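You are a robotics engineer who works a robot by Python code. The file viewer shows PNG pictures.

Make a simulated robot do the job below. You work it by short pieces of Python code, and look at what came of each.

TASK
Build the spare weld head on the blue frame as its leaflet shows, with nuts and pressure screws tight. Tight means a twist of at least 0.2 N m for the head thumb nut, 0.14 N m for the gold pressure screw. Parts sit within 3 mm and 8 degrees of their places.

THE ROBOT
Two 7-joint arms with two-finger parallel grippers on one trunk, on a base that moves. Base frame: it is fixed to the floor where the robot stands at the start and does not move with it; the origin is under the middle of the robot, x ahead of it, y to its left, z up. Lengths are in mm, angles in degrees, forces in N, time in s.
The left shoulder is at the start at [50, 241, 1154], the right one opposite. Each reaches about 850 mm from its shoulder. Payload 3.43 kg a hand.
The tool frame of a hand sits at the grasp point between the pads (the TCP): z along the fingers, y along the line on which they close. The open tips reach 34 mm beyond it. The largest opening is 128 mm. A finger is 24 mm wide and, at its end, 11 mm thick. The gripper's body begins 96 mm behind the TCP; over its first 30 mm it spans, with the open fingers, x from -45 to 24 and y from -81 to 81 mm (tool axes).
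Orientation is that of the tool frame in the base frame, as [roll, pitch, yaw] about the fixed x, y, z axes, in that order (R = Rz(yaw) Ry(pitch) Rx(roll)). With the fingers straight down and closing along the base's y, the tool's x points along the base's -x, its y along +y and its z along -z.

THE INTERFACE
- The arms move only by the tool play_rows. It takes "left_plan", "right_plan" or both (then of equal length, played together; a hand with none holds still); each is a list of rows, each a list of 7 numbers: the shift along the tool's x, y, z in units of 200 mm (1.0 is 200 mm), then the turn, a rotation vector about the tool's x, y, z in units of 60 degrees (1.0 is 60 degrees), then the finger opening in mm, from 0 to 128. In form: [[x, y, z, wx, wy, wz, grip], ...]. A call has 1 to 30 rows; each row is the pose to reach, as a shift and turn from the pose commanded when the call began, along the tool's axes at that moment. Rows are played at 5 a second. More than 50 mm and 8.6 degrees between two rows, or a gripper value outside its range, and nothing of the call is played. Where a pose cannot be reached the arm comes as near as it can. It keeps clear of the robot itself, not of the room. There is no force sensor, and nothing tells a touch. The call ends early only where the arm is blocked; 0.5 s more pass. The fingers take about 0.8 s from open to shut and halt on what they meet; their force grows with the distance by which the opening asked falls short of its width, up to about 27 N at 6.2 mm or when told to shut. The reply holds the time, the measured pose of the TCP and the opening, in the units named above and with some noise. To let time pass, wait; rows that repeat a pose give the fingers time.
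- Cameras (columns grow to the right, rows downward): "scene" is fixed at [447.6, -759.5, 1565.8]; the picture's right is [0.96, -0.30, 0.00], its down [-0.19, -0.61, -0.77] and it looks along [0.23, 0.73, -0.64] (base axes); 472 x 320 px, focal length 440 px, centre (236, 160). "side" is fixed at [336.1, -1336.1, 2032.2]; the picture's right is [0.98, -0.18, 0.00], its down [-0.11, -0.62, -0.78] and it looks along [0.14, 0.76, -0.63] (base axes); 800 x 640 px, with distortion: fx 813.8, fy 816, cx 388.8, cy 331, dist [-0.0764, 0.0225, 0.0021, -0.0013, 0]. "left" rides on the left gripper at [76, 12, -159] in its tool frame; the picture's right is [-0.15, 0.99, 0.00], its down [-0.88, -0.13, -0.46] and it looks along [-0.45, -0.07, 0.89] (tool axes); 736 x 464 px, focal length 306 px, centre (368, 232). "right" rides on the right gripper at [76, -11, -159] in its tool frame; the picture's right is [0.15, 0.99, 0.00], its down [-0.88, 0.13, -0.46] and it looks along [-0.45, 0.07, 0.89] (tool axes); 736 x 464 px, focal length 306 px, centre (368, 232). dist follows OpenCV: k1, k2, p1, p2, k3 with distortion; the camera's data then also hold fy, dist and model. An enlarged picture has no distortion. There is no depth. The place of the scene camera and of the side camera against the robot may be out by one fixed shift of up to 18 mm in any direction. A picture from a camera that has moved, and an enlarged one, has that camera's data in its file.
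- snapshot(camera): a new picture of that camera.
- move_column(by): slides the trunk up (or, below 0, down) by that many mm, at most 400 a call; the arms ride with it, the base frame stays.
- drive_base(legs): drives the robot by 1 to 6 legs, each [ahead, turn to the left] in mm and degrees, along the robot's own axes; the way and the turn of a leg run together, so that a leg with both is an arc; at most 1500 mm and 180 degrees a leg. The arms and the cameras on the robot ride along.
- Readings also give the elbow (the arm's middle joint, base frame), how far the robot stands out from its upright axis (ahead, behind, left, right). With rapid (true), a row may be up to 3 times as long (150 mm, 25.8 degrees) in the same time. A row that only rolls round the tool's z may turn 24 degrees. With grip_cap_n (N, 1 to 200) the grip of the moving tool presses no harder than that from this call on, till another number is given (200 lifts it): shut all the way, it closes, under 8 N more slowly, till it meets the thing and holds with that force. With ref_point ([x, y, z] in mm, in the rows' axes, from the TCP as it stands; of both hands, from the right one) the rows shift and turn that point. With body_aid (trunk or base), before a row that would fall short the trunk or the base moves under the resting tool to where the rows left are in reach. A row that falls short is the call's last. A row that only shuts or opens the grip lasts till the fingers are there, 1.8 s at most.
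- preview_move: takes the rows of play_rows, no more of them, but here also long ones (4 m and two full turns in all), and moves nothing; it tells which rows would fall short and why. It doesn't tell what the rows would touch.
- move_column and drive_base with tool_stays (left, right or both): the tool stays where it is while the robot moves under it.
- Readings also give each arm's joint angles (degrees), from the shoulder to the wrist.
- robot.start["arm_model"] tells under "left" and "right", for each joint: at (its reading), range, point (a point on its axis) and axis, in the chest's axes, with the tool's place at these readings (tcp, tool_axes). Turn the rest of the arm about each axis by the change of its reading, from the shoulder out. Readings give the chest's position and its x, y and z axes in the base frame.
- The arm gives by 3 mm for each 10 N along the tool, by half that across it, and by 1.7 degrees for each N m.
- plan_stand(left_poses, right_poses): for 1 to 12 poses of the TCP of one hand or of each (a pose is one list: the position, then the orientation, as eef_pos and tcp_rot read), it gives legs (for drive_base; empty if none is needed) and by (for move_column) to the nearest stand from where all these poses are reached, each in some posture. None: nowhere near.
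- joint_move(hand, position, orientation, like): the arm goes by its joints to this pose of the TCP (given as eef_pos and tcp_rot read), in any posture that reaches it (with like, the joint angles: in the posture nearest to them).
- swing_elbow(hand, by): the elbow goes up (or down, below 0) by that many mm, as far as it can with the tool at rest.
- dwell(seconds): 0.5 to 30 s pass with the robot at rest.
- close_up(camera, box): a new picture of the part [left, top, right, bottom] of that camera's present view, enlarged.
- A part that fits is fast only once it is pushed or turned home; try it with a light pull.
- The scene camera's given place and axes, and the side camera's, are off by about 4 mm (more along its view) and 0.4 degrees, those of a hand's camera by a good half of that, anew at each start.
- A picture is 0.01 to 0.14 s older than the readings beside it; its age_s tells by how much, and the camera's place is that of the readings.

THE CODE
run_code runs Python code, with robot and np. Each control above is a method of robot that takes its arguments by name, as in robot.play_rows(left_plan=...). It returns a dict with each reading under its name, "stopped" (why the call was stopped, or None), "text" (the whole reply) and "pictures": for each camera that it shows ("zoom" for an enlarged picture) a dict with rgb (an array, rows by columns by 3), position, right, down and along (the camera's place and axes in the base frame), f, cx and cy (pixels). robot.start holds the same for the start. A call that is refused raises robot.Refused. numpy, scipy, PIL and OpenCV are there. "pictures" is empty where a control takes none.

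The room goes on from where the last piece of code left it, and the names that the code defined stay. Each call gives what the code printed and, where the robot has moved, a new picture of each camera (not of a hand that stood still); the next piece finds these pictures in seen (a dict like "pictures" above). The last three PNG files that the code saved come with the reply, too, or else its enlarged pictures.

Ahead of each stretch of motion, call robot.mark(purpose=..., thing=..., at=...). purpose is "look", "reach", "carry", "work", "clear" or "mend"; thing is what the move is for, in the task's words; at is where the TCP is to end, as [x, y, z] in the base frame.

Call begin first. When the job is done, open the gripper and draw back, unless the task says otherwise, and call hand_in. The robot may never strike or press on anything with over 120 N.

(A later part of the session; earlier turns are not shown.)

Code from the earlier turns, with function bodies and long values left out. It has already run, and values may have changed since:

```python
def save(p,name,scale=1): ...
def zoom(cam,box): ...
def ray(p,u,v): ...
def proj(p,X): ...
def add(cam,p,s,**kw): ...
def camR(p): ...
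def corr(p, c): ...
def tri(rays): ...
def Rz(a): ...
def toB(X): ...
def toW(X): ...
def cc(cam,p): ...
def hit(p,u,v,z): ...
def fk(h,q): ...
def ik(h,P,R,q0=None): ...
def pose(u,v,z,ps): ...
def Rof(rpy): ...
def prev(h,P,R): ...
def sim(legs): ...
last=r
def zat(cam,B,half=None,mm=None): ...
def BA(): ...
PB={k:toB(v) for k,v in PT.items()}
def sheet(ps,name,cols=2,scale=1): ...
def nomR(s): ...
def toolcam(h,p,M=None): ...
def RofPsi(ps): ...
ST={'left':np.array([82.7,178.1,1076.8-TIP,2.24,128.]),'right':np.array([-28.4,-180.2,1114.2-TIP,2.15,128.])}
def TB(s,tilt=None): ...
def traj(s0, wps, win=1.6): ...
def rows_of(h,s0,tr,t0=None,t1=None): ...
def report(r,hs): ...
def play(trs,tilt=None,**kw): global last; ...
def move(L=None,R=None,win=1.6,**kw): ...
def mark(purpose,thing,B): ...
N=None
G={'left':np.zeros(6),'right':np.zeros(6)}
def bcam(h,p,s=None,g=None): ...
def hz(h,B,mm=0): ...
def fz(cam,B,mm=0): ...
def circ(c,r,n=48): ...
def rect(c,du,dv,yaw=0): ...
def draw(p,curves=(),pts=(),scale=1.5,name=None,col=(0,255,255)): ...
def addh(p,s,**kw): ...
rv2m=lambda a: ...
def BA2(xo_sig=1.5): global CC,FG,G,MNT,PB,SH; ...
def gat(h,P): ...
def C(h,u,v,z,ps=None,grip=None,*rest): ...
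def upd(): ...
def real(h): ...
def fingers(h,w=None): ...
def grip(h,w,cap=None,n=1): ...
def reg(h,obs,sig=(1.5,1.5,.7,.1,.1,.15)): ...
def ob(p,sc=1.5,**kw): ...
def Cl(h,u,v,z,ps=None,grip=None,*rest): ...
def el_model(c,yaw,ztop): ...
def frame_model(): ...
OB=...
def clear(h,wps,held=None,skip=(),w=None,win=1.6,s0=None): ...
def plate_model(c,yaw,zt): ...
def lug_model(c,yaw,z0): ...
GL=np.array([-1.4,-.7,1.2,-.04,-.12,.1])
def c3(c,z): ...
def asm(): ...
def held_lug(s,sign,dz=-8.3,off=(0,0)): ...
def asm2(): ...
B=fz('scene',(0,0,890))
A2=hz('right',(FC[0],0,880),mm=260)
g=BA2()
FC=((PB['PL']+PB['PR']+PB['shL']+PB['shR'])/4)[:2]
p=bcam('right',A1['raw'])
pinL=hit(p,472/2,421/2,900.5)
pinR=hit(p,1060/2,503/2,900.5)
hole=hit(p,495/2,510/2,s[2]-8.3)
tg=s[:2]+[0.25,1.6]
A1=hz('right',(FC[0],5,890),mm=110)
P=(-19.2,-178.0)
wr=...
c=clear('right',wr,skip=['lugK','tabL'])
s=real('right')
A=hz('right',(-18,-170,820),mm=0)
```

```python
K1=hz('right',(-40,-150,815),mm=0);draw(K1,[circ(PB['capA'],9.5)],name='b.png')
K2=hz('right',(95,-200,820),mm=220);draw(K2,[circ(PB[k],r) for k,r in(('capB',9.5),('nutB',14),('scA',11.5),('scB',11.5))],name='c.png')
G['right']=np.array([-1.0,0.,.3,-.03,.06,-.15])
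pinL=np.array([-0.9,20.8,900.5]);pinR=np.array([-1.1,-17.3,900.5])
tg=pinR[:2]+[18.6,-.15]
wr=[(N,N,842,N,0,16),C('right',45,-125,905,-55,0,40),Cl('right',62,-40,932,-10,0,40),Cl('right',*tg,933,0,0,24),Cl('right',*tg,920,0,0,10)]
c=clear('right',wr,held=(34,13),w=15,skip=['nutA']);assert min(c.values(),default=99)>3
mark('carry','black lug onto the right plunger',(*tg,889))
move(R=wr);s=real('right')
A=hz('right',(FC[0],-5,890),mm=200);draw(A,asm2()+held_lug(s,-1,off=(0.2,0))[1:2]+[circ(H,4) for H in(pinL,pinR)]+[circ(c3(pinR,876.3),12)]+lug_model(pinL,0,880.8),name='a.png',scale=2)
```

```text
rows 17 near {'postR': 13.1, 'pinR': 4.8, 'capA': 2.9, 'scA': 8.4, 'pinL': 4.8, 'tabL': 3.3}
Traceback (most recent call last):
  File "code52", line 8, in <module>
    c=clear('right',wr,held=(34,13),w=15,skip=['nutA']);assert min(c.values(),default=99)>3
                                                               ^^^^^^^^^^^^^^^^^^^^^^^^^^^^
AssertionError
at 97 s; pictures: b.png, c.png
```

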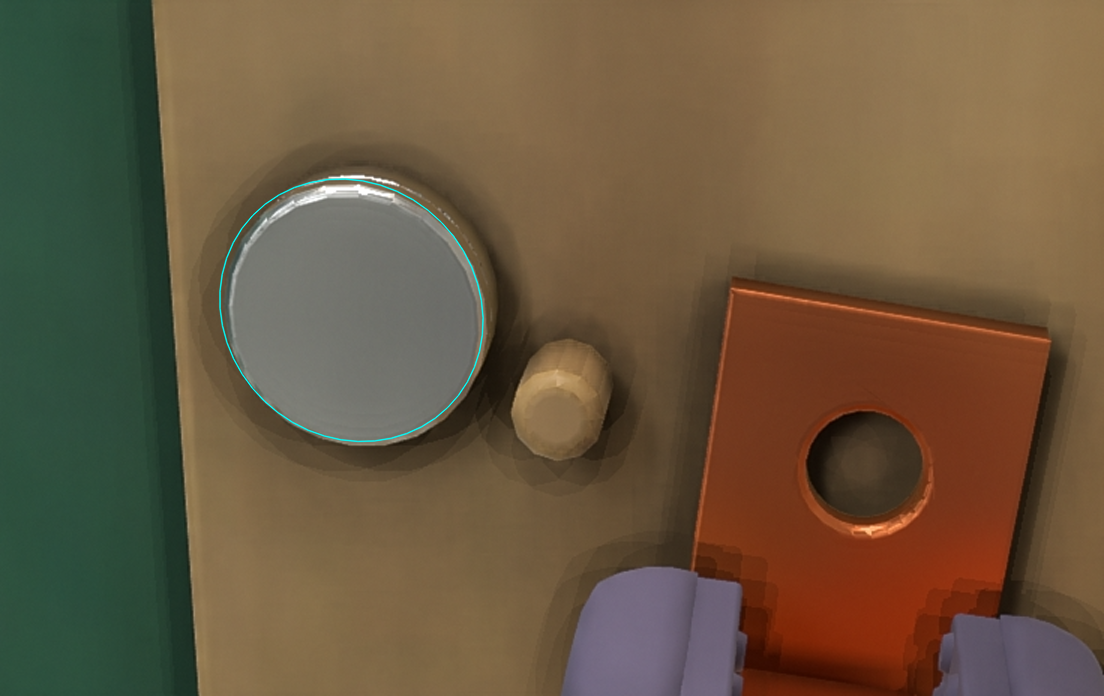

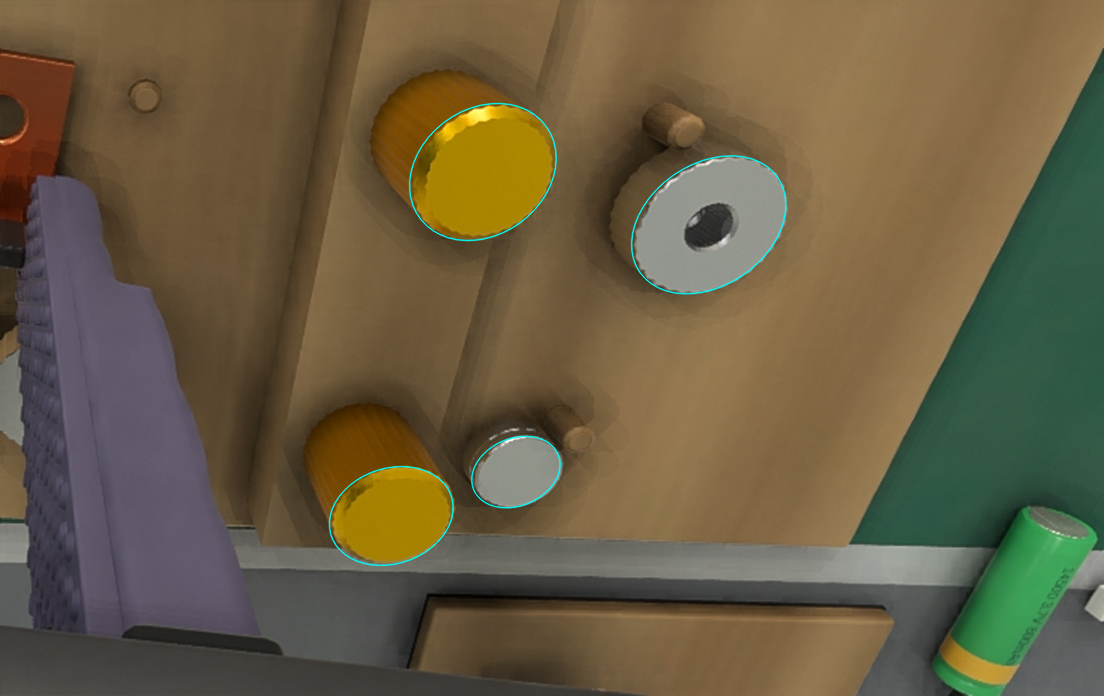

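```python
addh(K1,1.5,capA=(356,316),pg5=(555,415))
addh(K2,1.5,scA=(484,178),scB=(392,519),nutB=(710,226),capB=(517,472),pg7=(579,439),pg8=(685,130),pg6=(144,96))
c=clear('right',wr,held=(34,13),w=15,skip=['nutA','capA']);assert min(c.values(),default=99)>3
mark('carry','black lug onto the right plunger',(*tg,889))
move(R=wr);s=real('right')
A=hz('right',(FC[0],-5,890),mm=200);draw(A,asm2()+held_lug(s,-1,off=(0.2,0))[1:2]+[circ(H,4) for H in(pinL,pinR)]+[circ(c3(pinR,876.3),12)]+lug_model(pinL,0,880.8),name='a.png',scale=2)
A1=hz('right',(FC[0],-10,900),mm=0);draw(A1,held_lug(s,-1,off=(0.2,0))[:2]+[circ(H,4) for H in(pinL,pinR)]+[circ(c3(pinR,876.3),12)],name='b.png',scale=1.5)
```

```text
rows 17 near {'postR': 13.1, 'pinR': 4.8, 'scA': 8.4, 'pinL': 4.8, 'tabL': 3.3}
right cmd [ 18.5 -17.4 919.7   0.2   0. ] err [-0.   0.7 -0.9] [ 0.2  -0.2   0.01] w 14.4 j [ 97  12 -92  99 -83  88 -92]
t 100.5 stopped None chest [-374.8  -44.  1159.3]
at 101 s; pictures: scene, right, side, a.png, b.png
```

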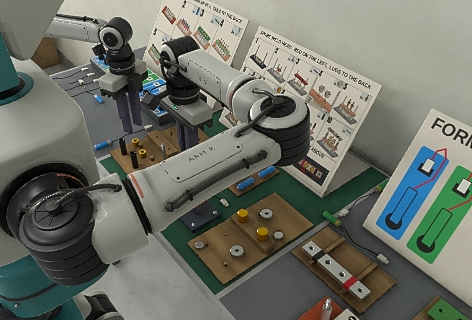

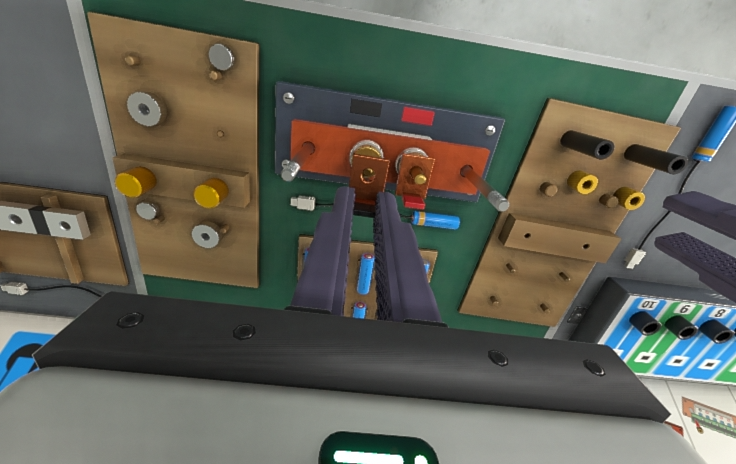

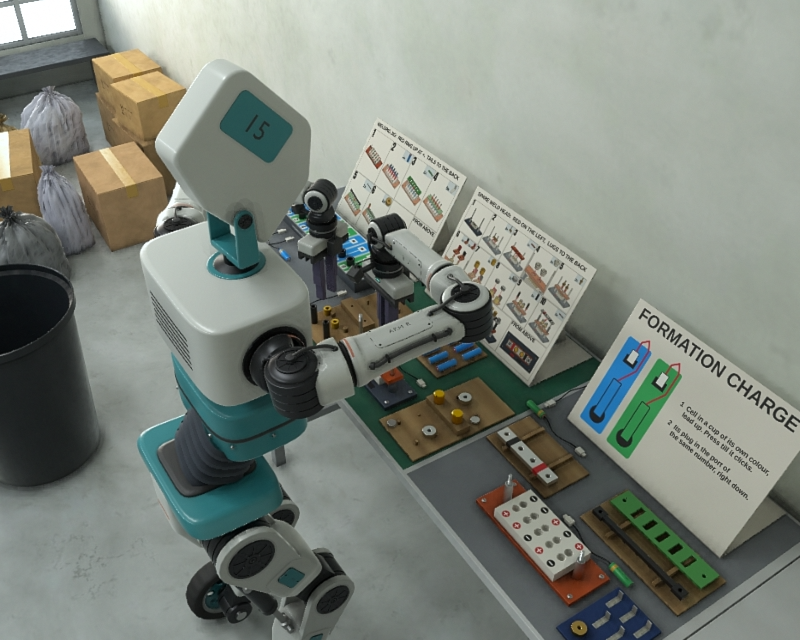

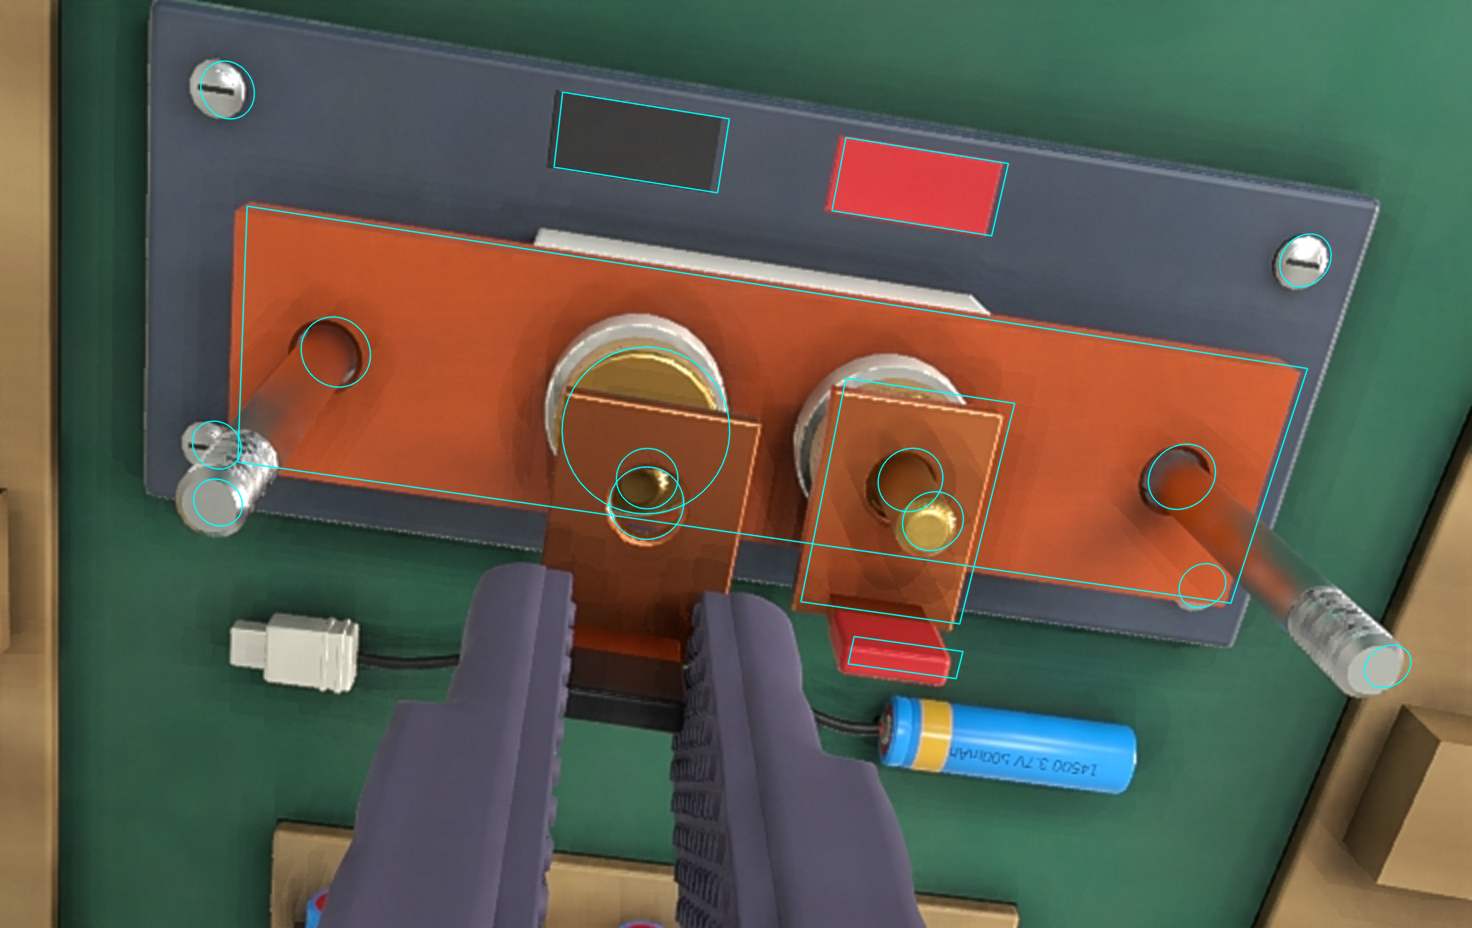

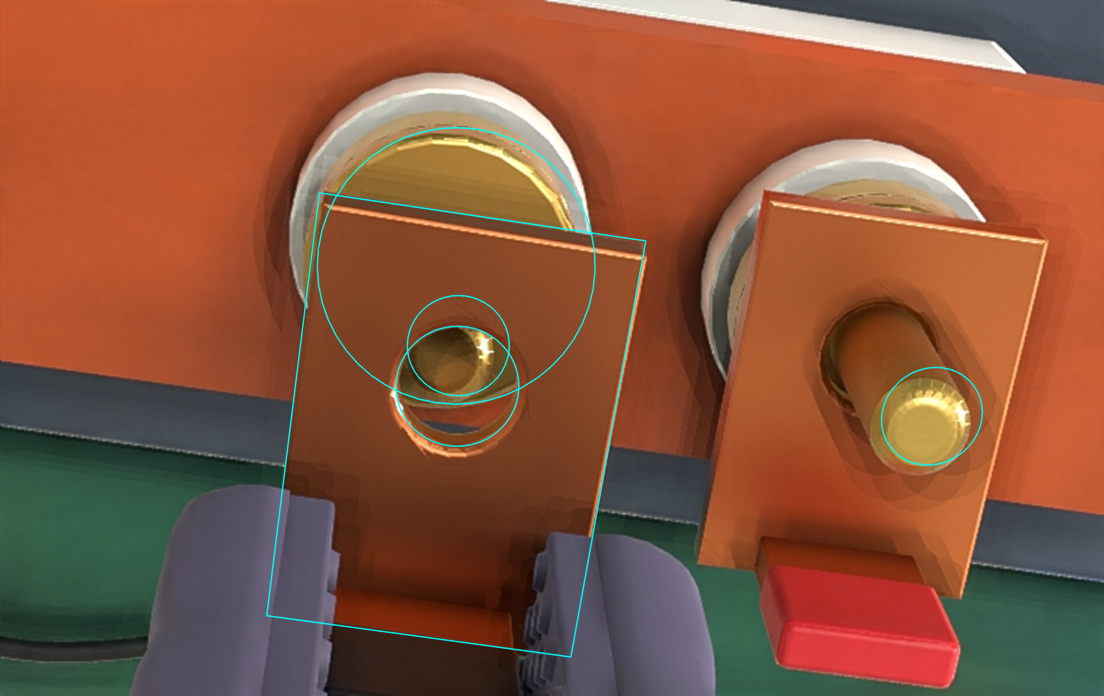

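```python
addh(A,2,sFR=(217,88),sFL=(1302,263),PR=(210,503),PL=(1378,668),rFR=(839,136),rFL=(1003,163),rBR=(825,210),rBL=(986,235),kFR=(555,90),kFL=(723,117),kBR=(547,166),kBL=(711,192))
tg=s[:2]+[0.3,-0.85]
move(R=[Cl('right',*tg,917,0,0,3),Cl('right',*tg,906,0,0,6),Cl('right',*tg,888,0,0,8)]);s=real('right')
G['right'][1]+=0.85
A1=hz('right',(FC[0],0,890),mm=110);draw(A1,lug_model(pinL,0,880.8)+lug_model(pinR,0,880.8)+[circ(c3(H,900.5),4) for H in(pinL,pinR)],name='a.png',scale=1.5)
```

```text
right cmd [ 18.8 -18.3 887.7   0.2   0. ] err [-0.4  0.6  0.7] [ 0.2  -0.1   0.01] w 14.4 j [ 95  12 -96  99 -86  84 -91]
t 102.1 stopped None chest [-375.9  -43.2 1160.5]
at 102 s; pictures: scene, right, side, a.png
```

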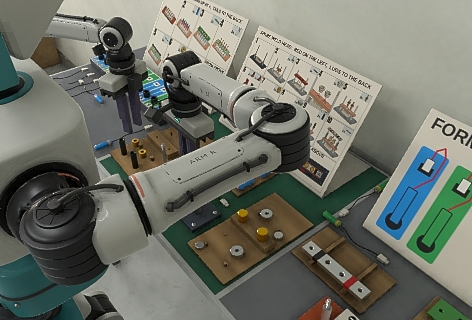

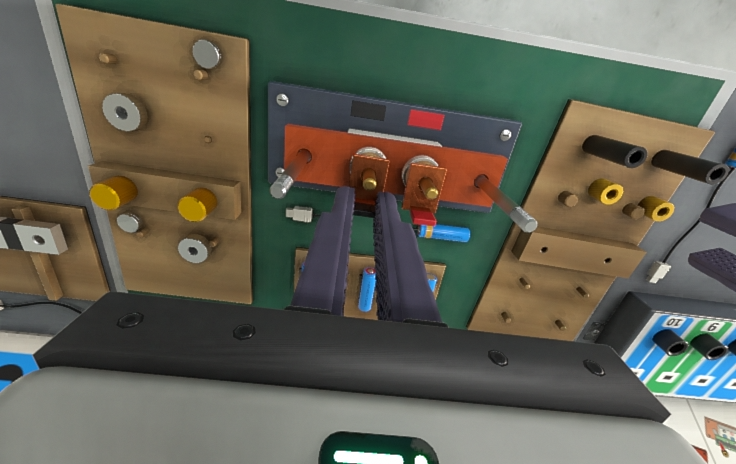

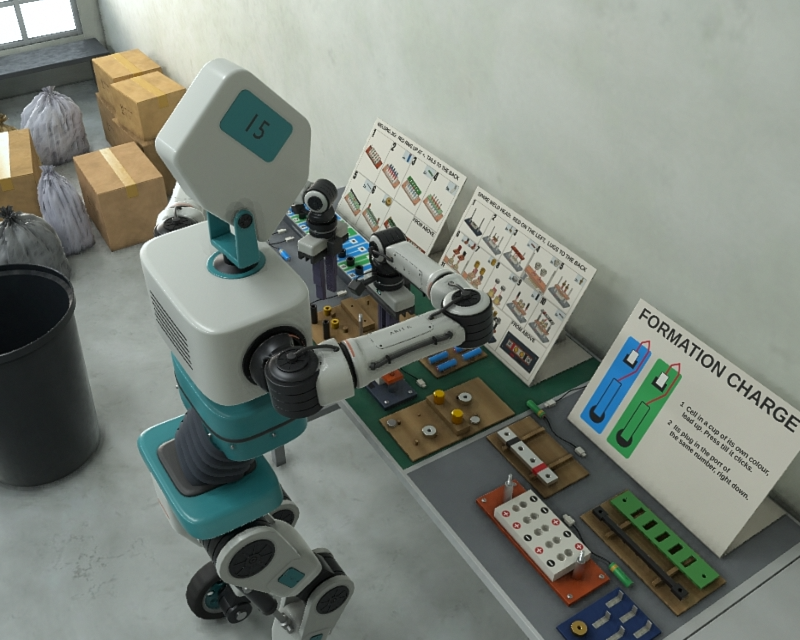

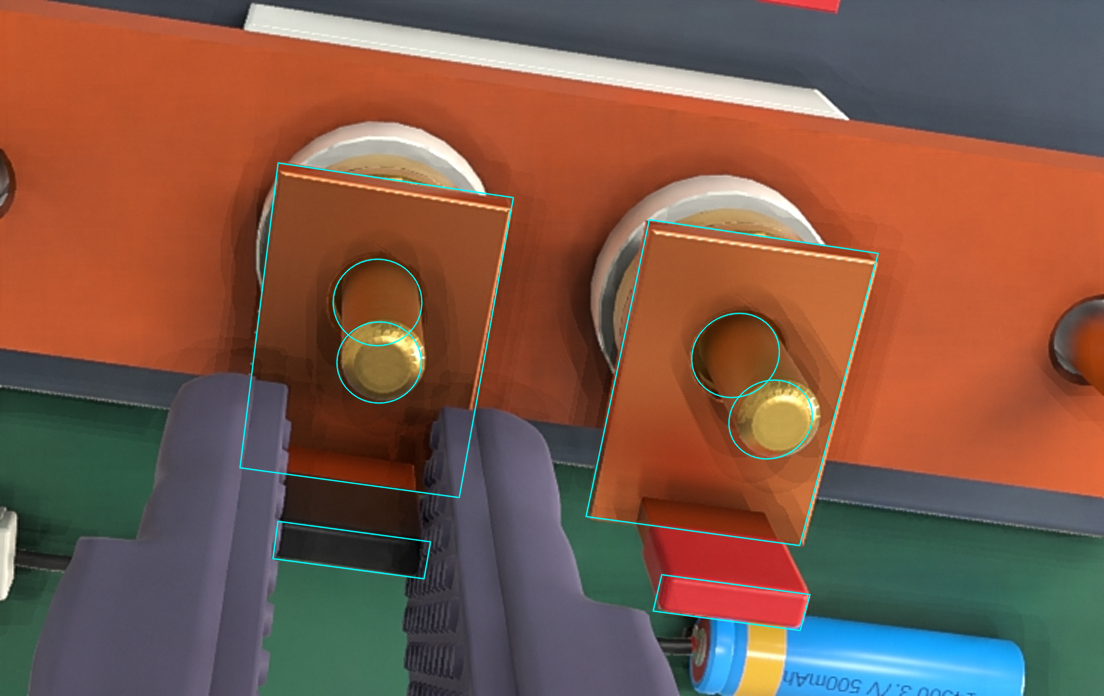

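```python
addh(B if False else hz('left',(10,245,824),mm=130),1.5)
Bq=hz('left',(10,245,824),mm=130);upd_G=G['left'].copy()
draw(Bq,[circ(PB[k],r) for k,r in(('spA',9.5),('spA',5),('pg2',5),('slA',7.5),('slA',5))],name='b.png')
g=BA2();GG={'left':g[0].copy(),'right':g[1].copy()}
for k in('PL','PR','capA','pg5','capB','pg7','nutA','nutB','pg8','scA','scB','pg6','spA','spB','pg1','pg2','t2BL','t2BR'): print(k,PB[k].round(1),end='; ')
p=bcam('right',K2['raw'],s=K2['st'],g=gat('right',K2['st']))
print('\nriser2',hit(p,563/1.5,0,824),hit(p,440/1.5,480/1.5,824),hit(p,342/1.5,60/1.5,824))
```

```text
C
[[-0.   -1.55 -0.48  0.05 -0.22 -0.06]
 [-0.29  0.54  1.24 -0.19 -0.02 -0.21]
 [-0.63 -2.11 -3.72 -0.05  0.17 -0.06]
 [ 0.85 -1.9   2.25 -0.02  0.34  0.18]]
sh
[-1.19  8.83  5.4 ]
g
[[-0.81 -0.78  1.45 -0.05 -0.11  0.01]
 [-1.21  0.68  0.13  0.01 -0.01 -0.02]]
finger
[-0.54  0.02  0.04]
rms
0.5384997376155529
mounts [  79.62   11.9  -161.35] [  76.79  -10.25 -156.14]
finger res [-0.39 -0.13 -0.6  -1.81 -0.24 -1.45 -0.15  0.54  1.01  0.66 -1.26  0.42  0.92 -1.88 -0.98  0.35  2.07  1.45  1.33  0.66  0.09  0.82  0.43 -0.07]
track [[0.18, 0.01, 0.07], [-0.85, 0.06, 0.24], [0.42, -0.1, -0.25], [-0.03, 0.28, -0.71], [-0.51, 0.32, -0.32], [0.52, -0.36, 0.16], [-0.17, 0.04, 0.19], [0.17, -1.01, 0.37], [-0.03, 0.44, 0.16]] [[-0.03, 0.03, -0.01], [0.02, -0.02, 0.07], [0.02, -0.06, 0.03], [0.16, -0.12, 0.06], [-0.04, -0.03, 0.01], [-0.01, 0.03, 0.03], [-0.08, -0.0, -0.03], [-0.06, 0.02, -0.11], [0.17, 0.03, -0.06]]
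[('eBFR', 'left', array([-0.1,  2.9])), ('eBFL', 'left', array([0.5, 2.6])), ('eAFR', 'right', array([ 1.2, -2.2]))]
PL [ -1.9  67.4 935.7]; PR [ -1.7 -64.5 935.6]; capA [ -54.5 -148.2  813.8]; pg5 [ -40.1 -154.6  815.5]; capB [  99.  -234.2  814.3]; pg7 [ 109.1 -224.1  815.8]; nutA [  -4.2 -214.4  821. ]; nutB [ 117.1 -172.7  820.9]; pg8 [ 109.5 -155.7  815.7]; scA [  59.5 -155.7  846.1]; scB [  58.5 -223.4  846.3]; pg6 [   9.9 -155.   807.8]; spA [ 10.8 256.8 824.5]; spB [  1.7 201.3 824.4]; pg1 [ 14.9 173.5 817.8]; pg2 [ 17.4 240.9 817.7]; t2BL [ 189.8 -123.1  805.2]; t2BR [ 188.9 -258.3  803.6]; 
riser2 [  76.19 -131.68  824.  ] [  77.39 -229.66  824.  ] [  40.87 -143.03  824.  ]
at 102 s; pictures: b.png
```

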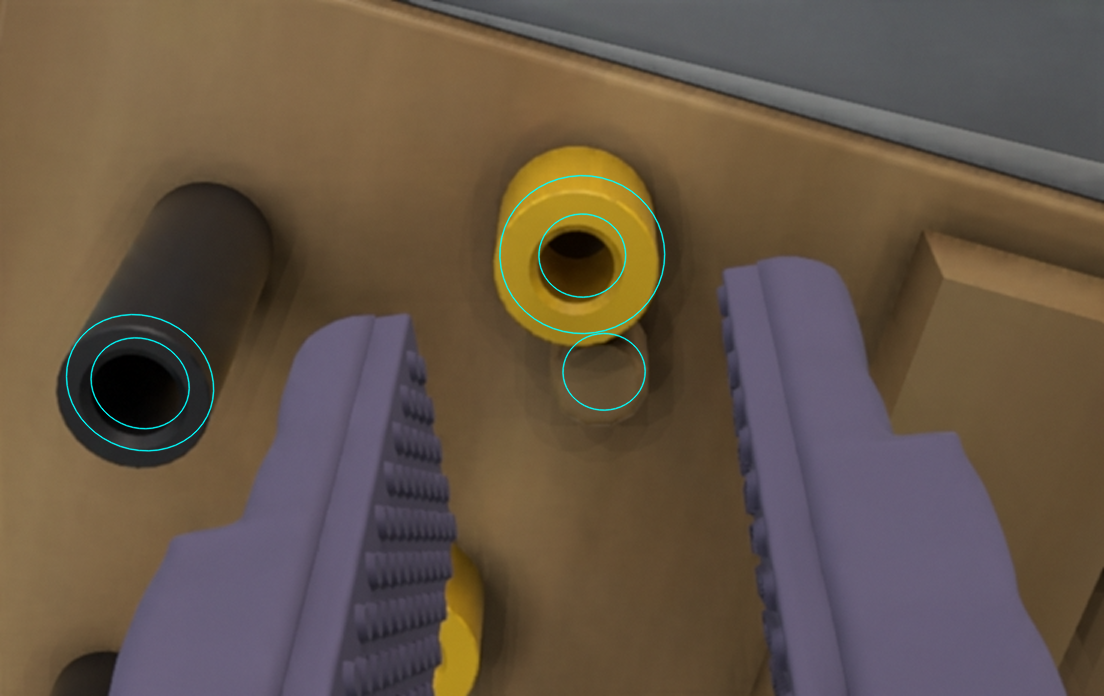

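```python
def sethand(h): G[h]=gat(h,ST[h])
G['left']=upd_G
sp=hit(bcam('left',Bq['raw']),576/1.5,268/1.5,824);print(sp,real('left'))
mark('clear','black lug',(*tg,915))
grip('right',25)
OB['tabR']=(pinR[0]+18,pinR[1],7.5,903.5)
for k,r_ in dict(pg5=3.5,pg7=3.5,pg8=3.5).items(): OB[k]=(PB[k][0],PB[k][1],r_,PB[k][2])
CB=PB['capB'][:2]+Rz(30)[:2,:2]@[4,0]
wr=[(N,N,914,N,25,18),C('right',60,-45,922,4,25,40),C('right',100,-205,890,26,25,40),C('right',*CB,868,30,25,25),C('right',*CB,855,30,25,12)]
c=clear('right',wr,skip=['tabR']);assert min(c.values(),default=99)>3
wl=[Cl('left',*sp[:2],840,-68,28,16),Cl('left',*sp[:2],814,-68,28,12)]
c=clear('left',wl,skip=['spA']);assert min(c.values(),default=99)>2
mark('reach','first yellow spring',(*sp[:2],814))
move(L=wl,R=wr);grip('left',0,12);sethand('right');s=real('left');OB.pop('spA')
B=hz('left',sp,mm=0);draw(B,[circ([s[0],s[1],824],r) for r in(9.5,5.4)],name='a.png')
K3=hz('right',(102,-230,815),mm=0);draw(K3,[circ(PB['capB'],9.5),circ(PB['pg7'],3),np.array([[77,-200,824],[77,-260,824]])]+fingers('right'),name='b.png')
```

```text
[ 10.42 255.36 824.  ] [ 11.   256.5  866.05 -68.  ]
right cmd [ 18.8 -18.3 887.7   0.2  25. ] err [-0.5  1.2  0. ] [ 0.2  -0.1   0.01] w 25.4 j [ 95  12 -96  99 -86  84 -91]
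t 102.9 stopped None chest [-375.8  -43.2 1160.4]
rows 12 near {'postR': 14.5, 'pinR': 10.2, 'scB': 11.0, 'pinL': 9.8, 'flR': 10.8, 'flL': 10.8, 'tabL': 7.0}
rows 6 near {'slA': 6.0, 'pg2': 7.6}
left cmd [ 11.2 256.1 813.  -68.   28. ] err [-0.3 -1.2  0.3] [ 0.   -0.    0.06] w 28.6 j [ 81  63 -94 116  81 -80 -17]
right cmd [ 103.8 -232.8  854.9   30.    25. ] err [-1.3 -1.3 -0.5] [0.31 0.06 0.03] w 25.4 j [  91   44  -97  100  -91   83 -152]
t 105.6 stopped None chest [-373.3  -45.  1162.1]
left cmd [ 11.2 256.1 813.  -68.    0. ] err [-0.2 -1.2  0.4] [ 0.   -0.    0.06] w 18.3 j [ 81  63 -94 116  81 -80 -17]
t 107.0 stopped None chest [-373.3  -45.  1162. ]
at 107 s; pictures: scene, right, left, side, a.png, b.png
```

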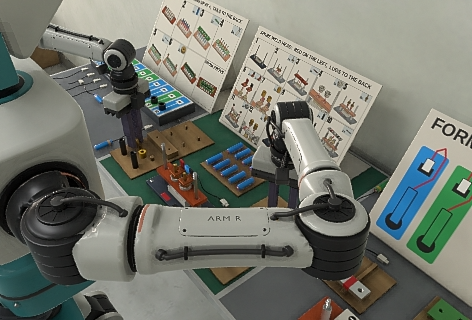

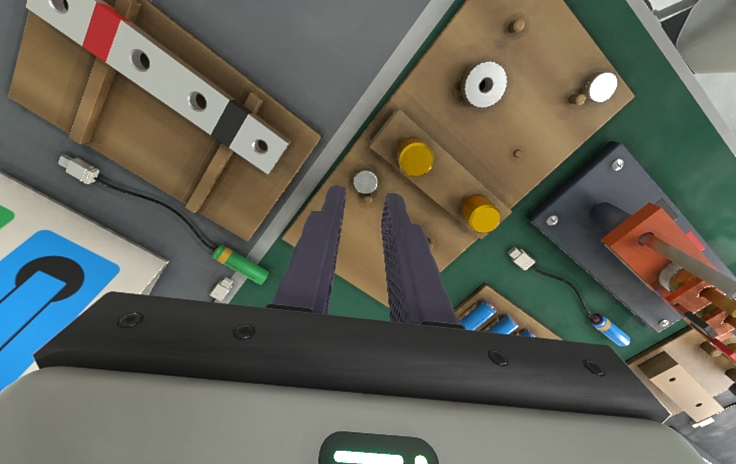

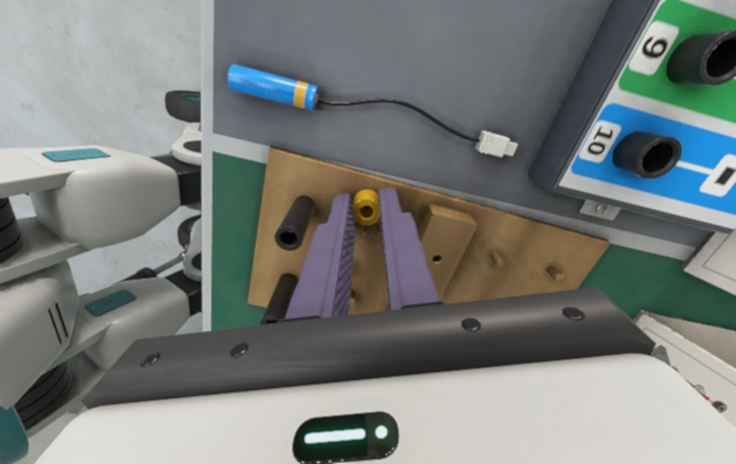

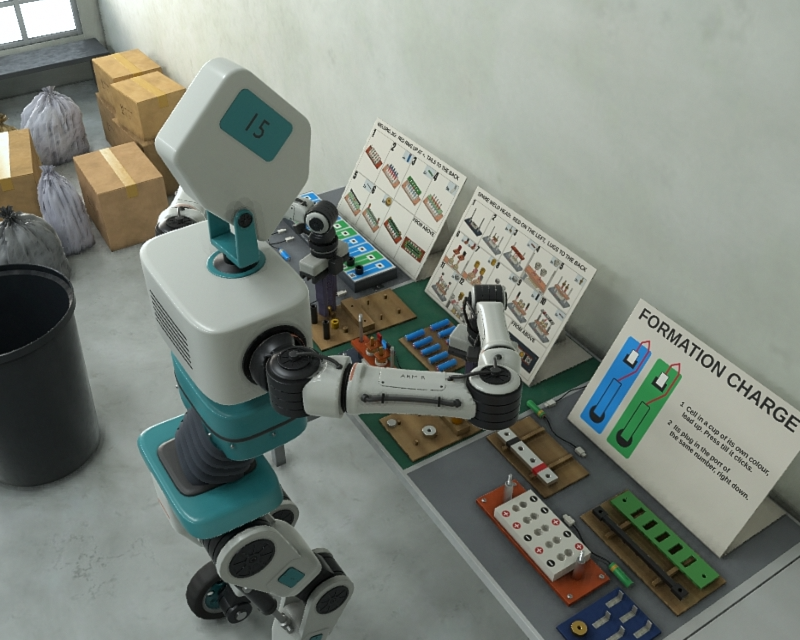

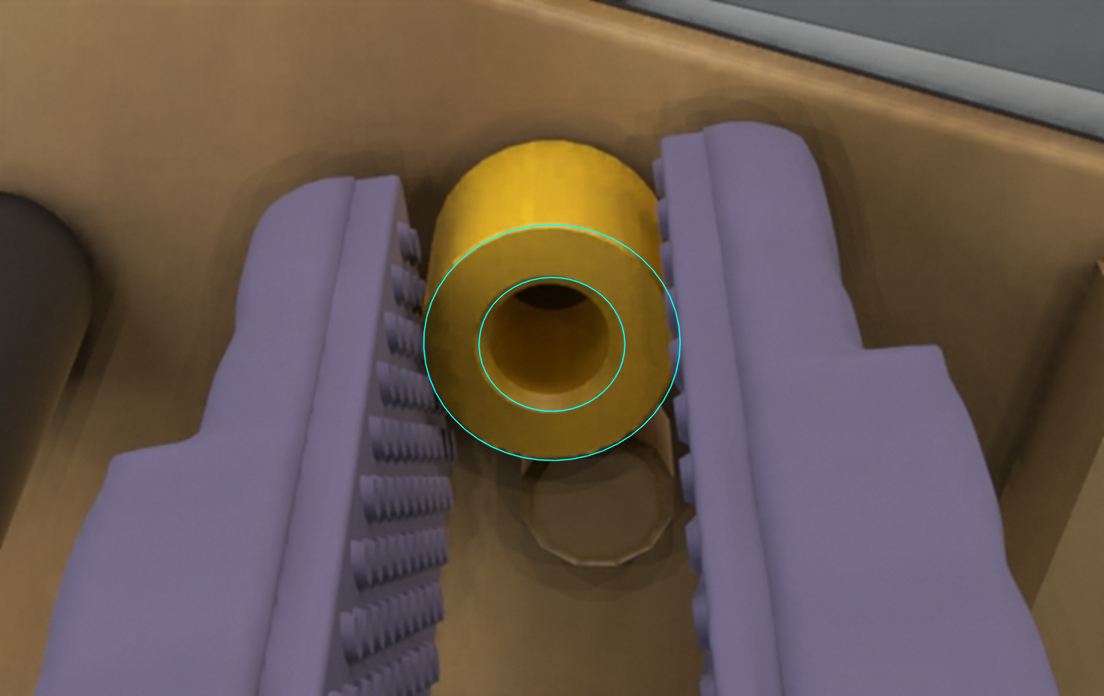

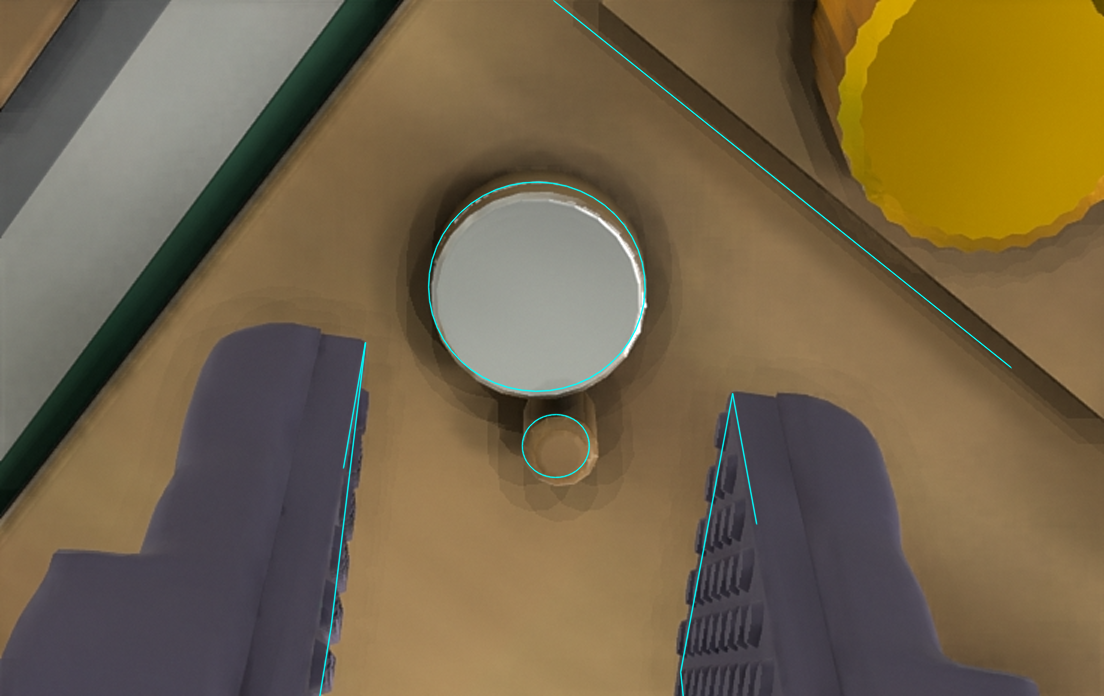

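```python
pinL=np.array([-0.9,20.9,900.5]);pinR=np.array([-1.1,-17.2,900.5])
G['left']=GL+[.4,0,0,0,0,-.1];tg=pinR[:2]
wl=[(N,N,838,N,0,16),C('left',42,150,912,-40,0,40),Cl('left',48,30,928,-6,0,40),Cl('left',*tg,928,0,0,26),Cl('left',*tg,916,0,0,10)]
c=clear('left',wl,held=(9.5,9.5),w=19,skip=['pg2']);assert min(c.values(),default=99)>3
mark('carry','first yellow spring onto the right plunger',(*tg,889))
move(L=wl);s=real('left')
A=hz('left',(FC[0],0,880),mm=200);draw(A,asm2()+[circ(H,4) for H in(pinL,pinR)]+lug_model(pinL,0,880.8)+lug_model(pinR,0,880.8),name='a.png',scale=2)
A1=hz('left',(FC[0],-5,905),mm=0);draw(A1,[circ(H,4) for H in(pinL,pinR)]+lug_model(pinL,0,880.8)[:2]+lug_model(pinR,0,880.8)[:2]+[circ([s[0],s[1],s[2]+10],r) for r in(9.5,5.4)],name='b.png',scale=1.5)
```

```text
rows 15 near {'pinR': 4.8, 'slA': 9.3, 'pinL': 14.3, 'tabL': 12.8, 'tabR': 3.3}
left cmd [ -0.1 -16.5 914.8   0.    0. ] err [-0.8 -0.1 -1.4] [-0.3  -0.    0.26] w 18.3 j [ 93  17 -88 106  93 -92  87]
t 110.4 stopped None chest [-373.9  -43.9 1160.4]
at 110 s; pictures: scene, left, side, a.png, b.png
```

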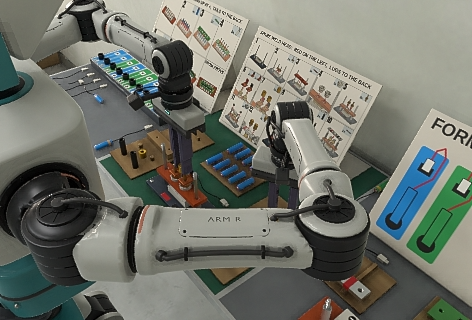

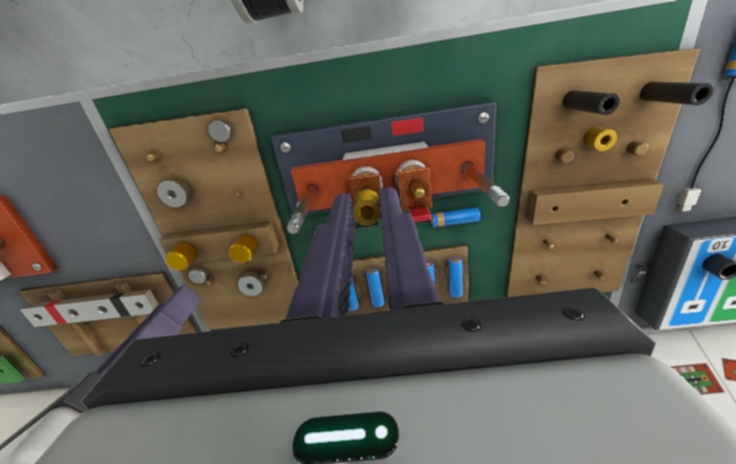

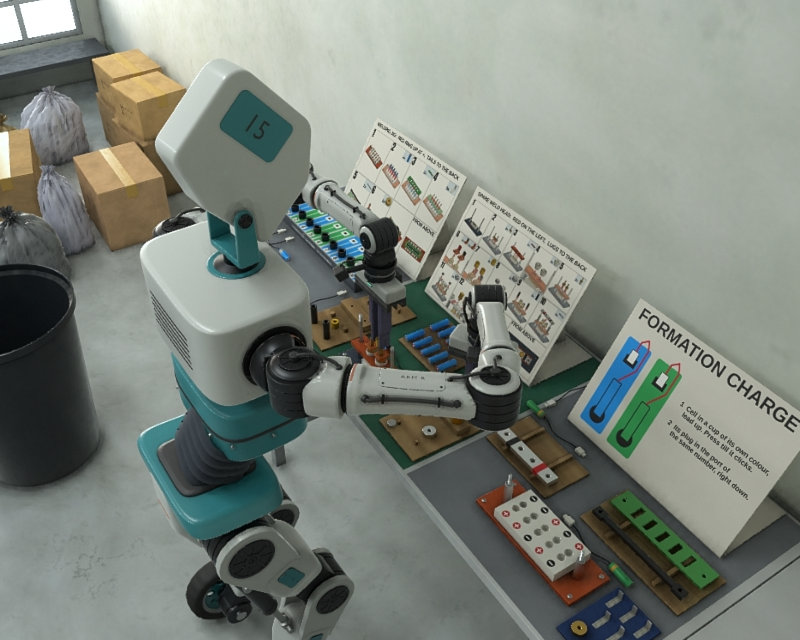

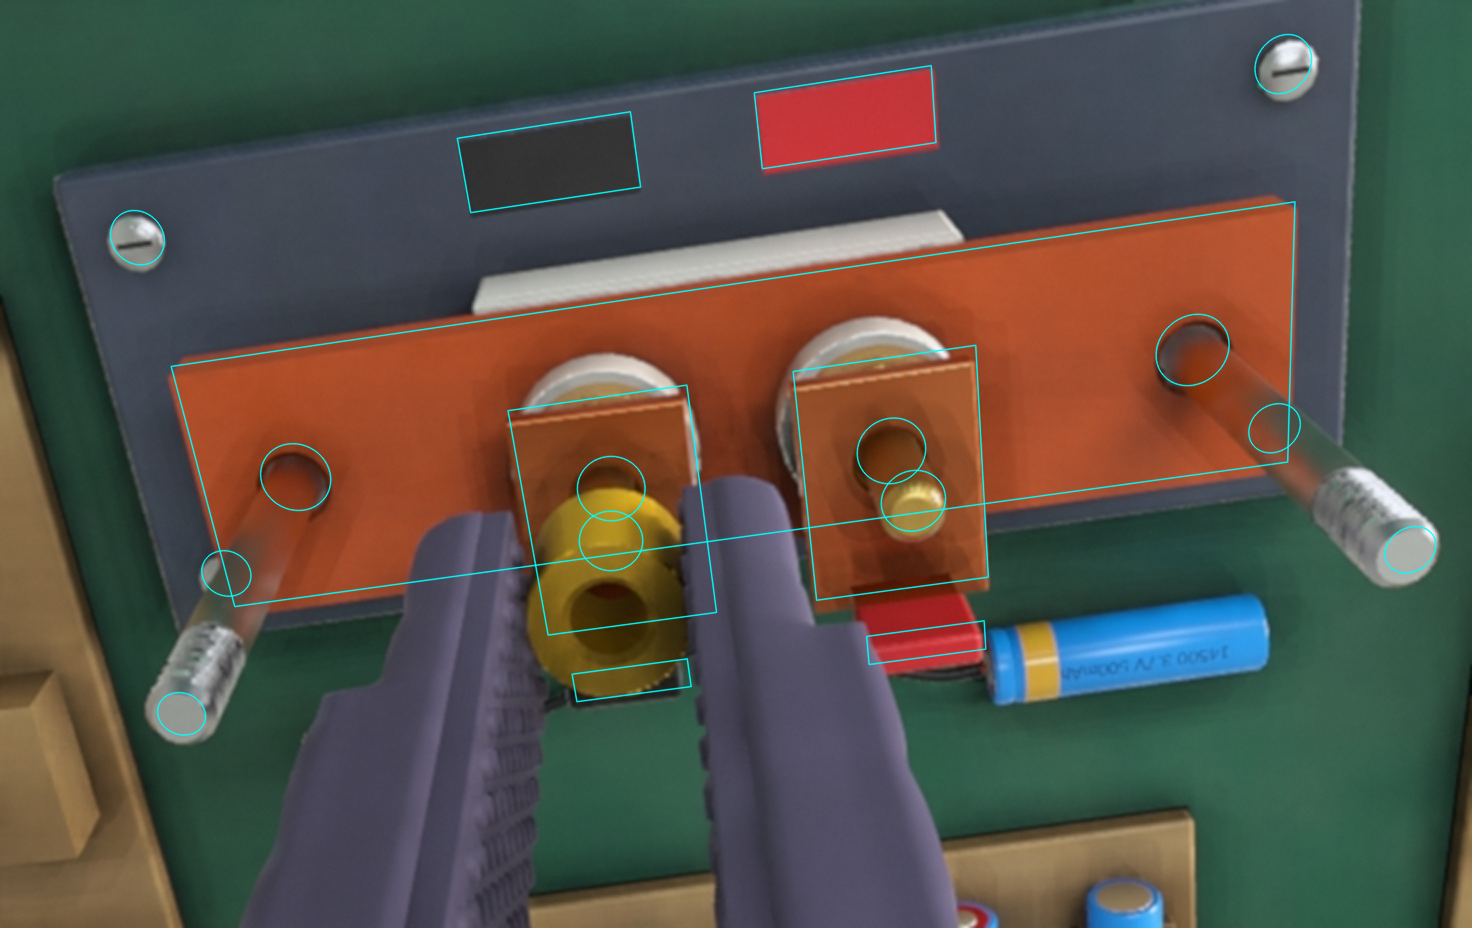

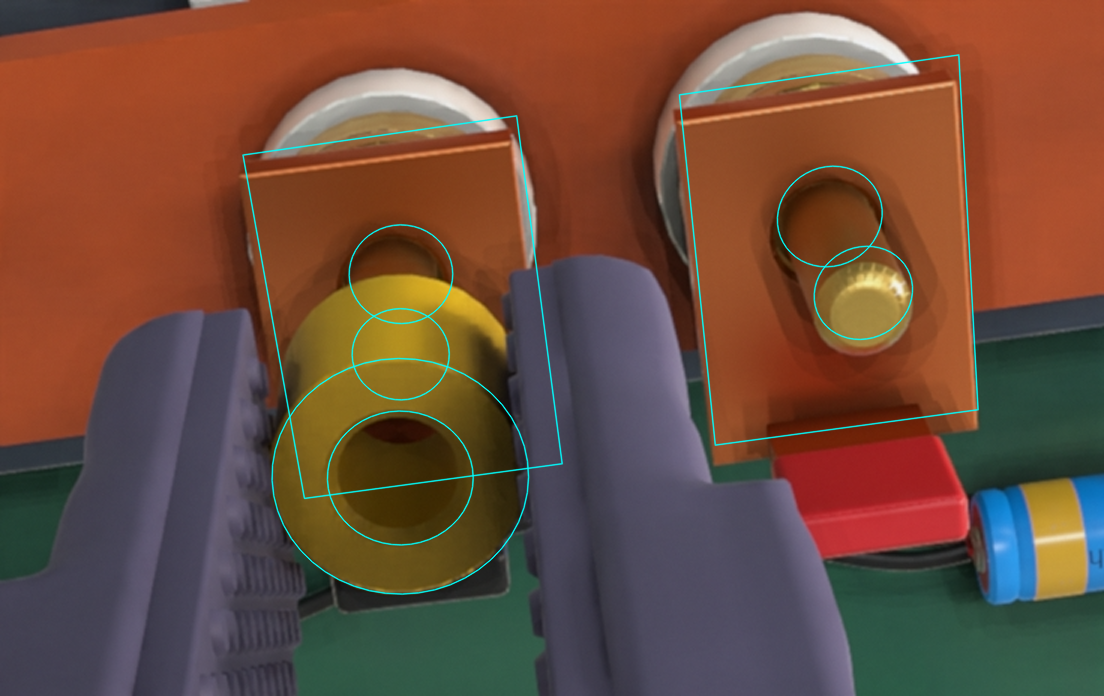

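```python
oo=dict(sFR=(136,243),sFL=(1290,71),PR=(181,715),PL=(1408,556),rFR=(757,96),rFL=(932,69),rBR=(764,173),rBL=(938,146),kFR=(458,141),kBL=(641,189))
addh(A,2,**oo)
reg('left',ob(A,2,**oo),sig=(1.5,1.5,1.2,.1,.1,.15));s=real('left')
p=bcam('left',A1['raw']);pl=hit(p,863/1.5,306/1.5,900.5);print('pinL',pl,'lugR front corner',hit(p,243/1.5,176/1.5,880.8),hit(p,512/1.5,143/1.5,880.8),'lugL',hit(p,677/1.5,122/1.5,880.8),hit(p,955/1.5,83/1.5,880.8))
ps=hit(p,398/1.5,476/1.5,s[2]+10);print('spring',ps,s)
```

```text
G [-1.25 -0.52 -0.08 -0.1  -0.17  0.18] (model [-0.84 -0.77  1.46 -0.05 -0.11  0.01] ) rms px 1.1112969254035856 real [ -1.35 -17.02 914.72   0.18]
pinL [ -0.66  20.8  900.5 ] lugR front corner [-12.61 -29.28 880.8 ] [-12.22  -5.79 880.8 ] lugL [-12.05   8.49 880.8 ] [-12.08  32.34 880.8 ]
spring [ -1.61 -17.15 924.72] [ -1.35 -17.02 914.72   0.18]
at 110 s; pictures: none, as the robot has not moved
```

```python
pinL=np.array([-0.7,20.85,900.5]);pinR=np.array([-0.9,-17.25,900.5])
tg=s[:2]+pinR[:2]-ps[:2]
move(L=[Cl('left',*tg,912,0,0,3),Cl('left',*tg,903,0,0,6),Cl('left',*tg,888.3,0,0,7)]);s=real('left')
A1=hz('left',(FC[0],0,895),mm=0);draw(A1,[circ(H,4) for H in(pinL,pinR)]+lug_model(pinL,0,880.8)[:2]+lug_model(pinR,0,880.8)[:1]+[circ([s[0],s[1],s[2]+10],r) for r in(9.5,)],name='a.png',scale=1.5)
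B=fz('scene',(0,0,890));draw(B,[circ(c3(pinR,898.8),9.5),circ(c3(pinL,901.5),3)]+lug_model(pinL,0,880.8),scale=2,name='b.png')
```

```text
left cmd [  0.6 -16.6 888.4  -0.2   0. ] err [-1.3 -1.5  0.7] [-0.3  -0.    0.43] w 18.3 j [ 90  17 -90 106  90 -90  87]
t 112.1 stopped None chest [-373.9  -43.9 1160.4]
at 112 s; pictures: scene, left, side, a.png, b.png
```

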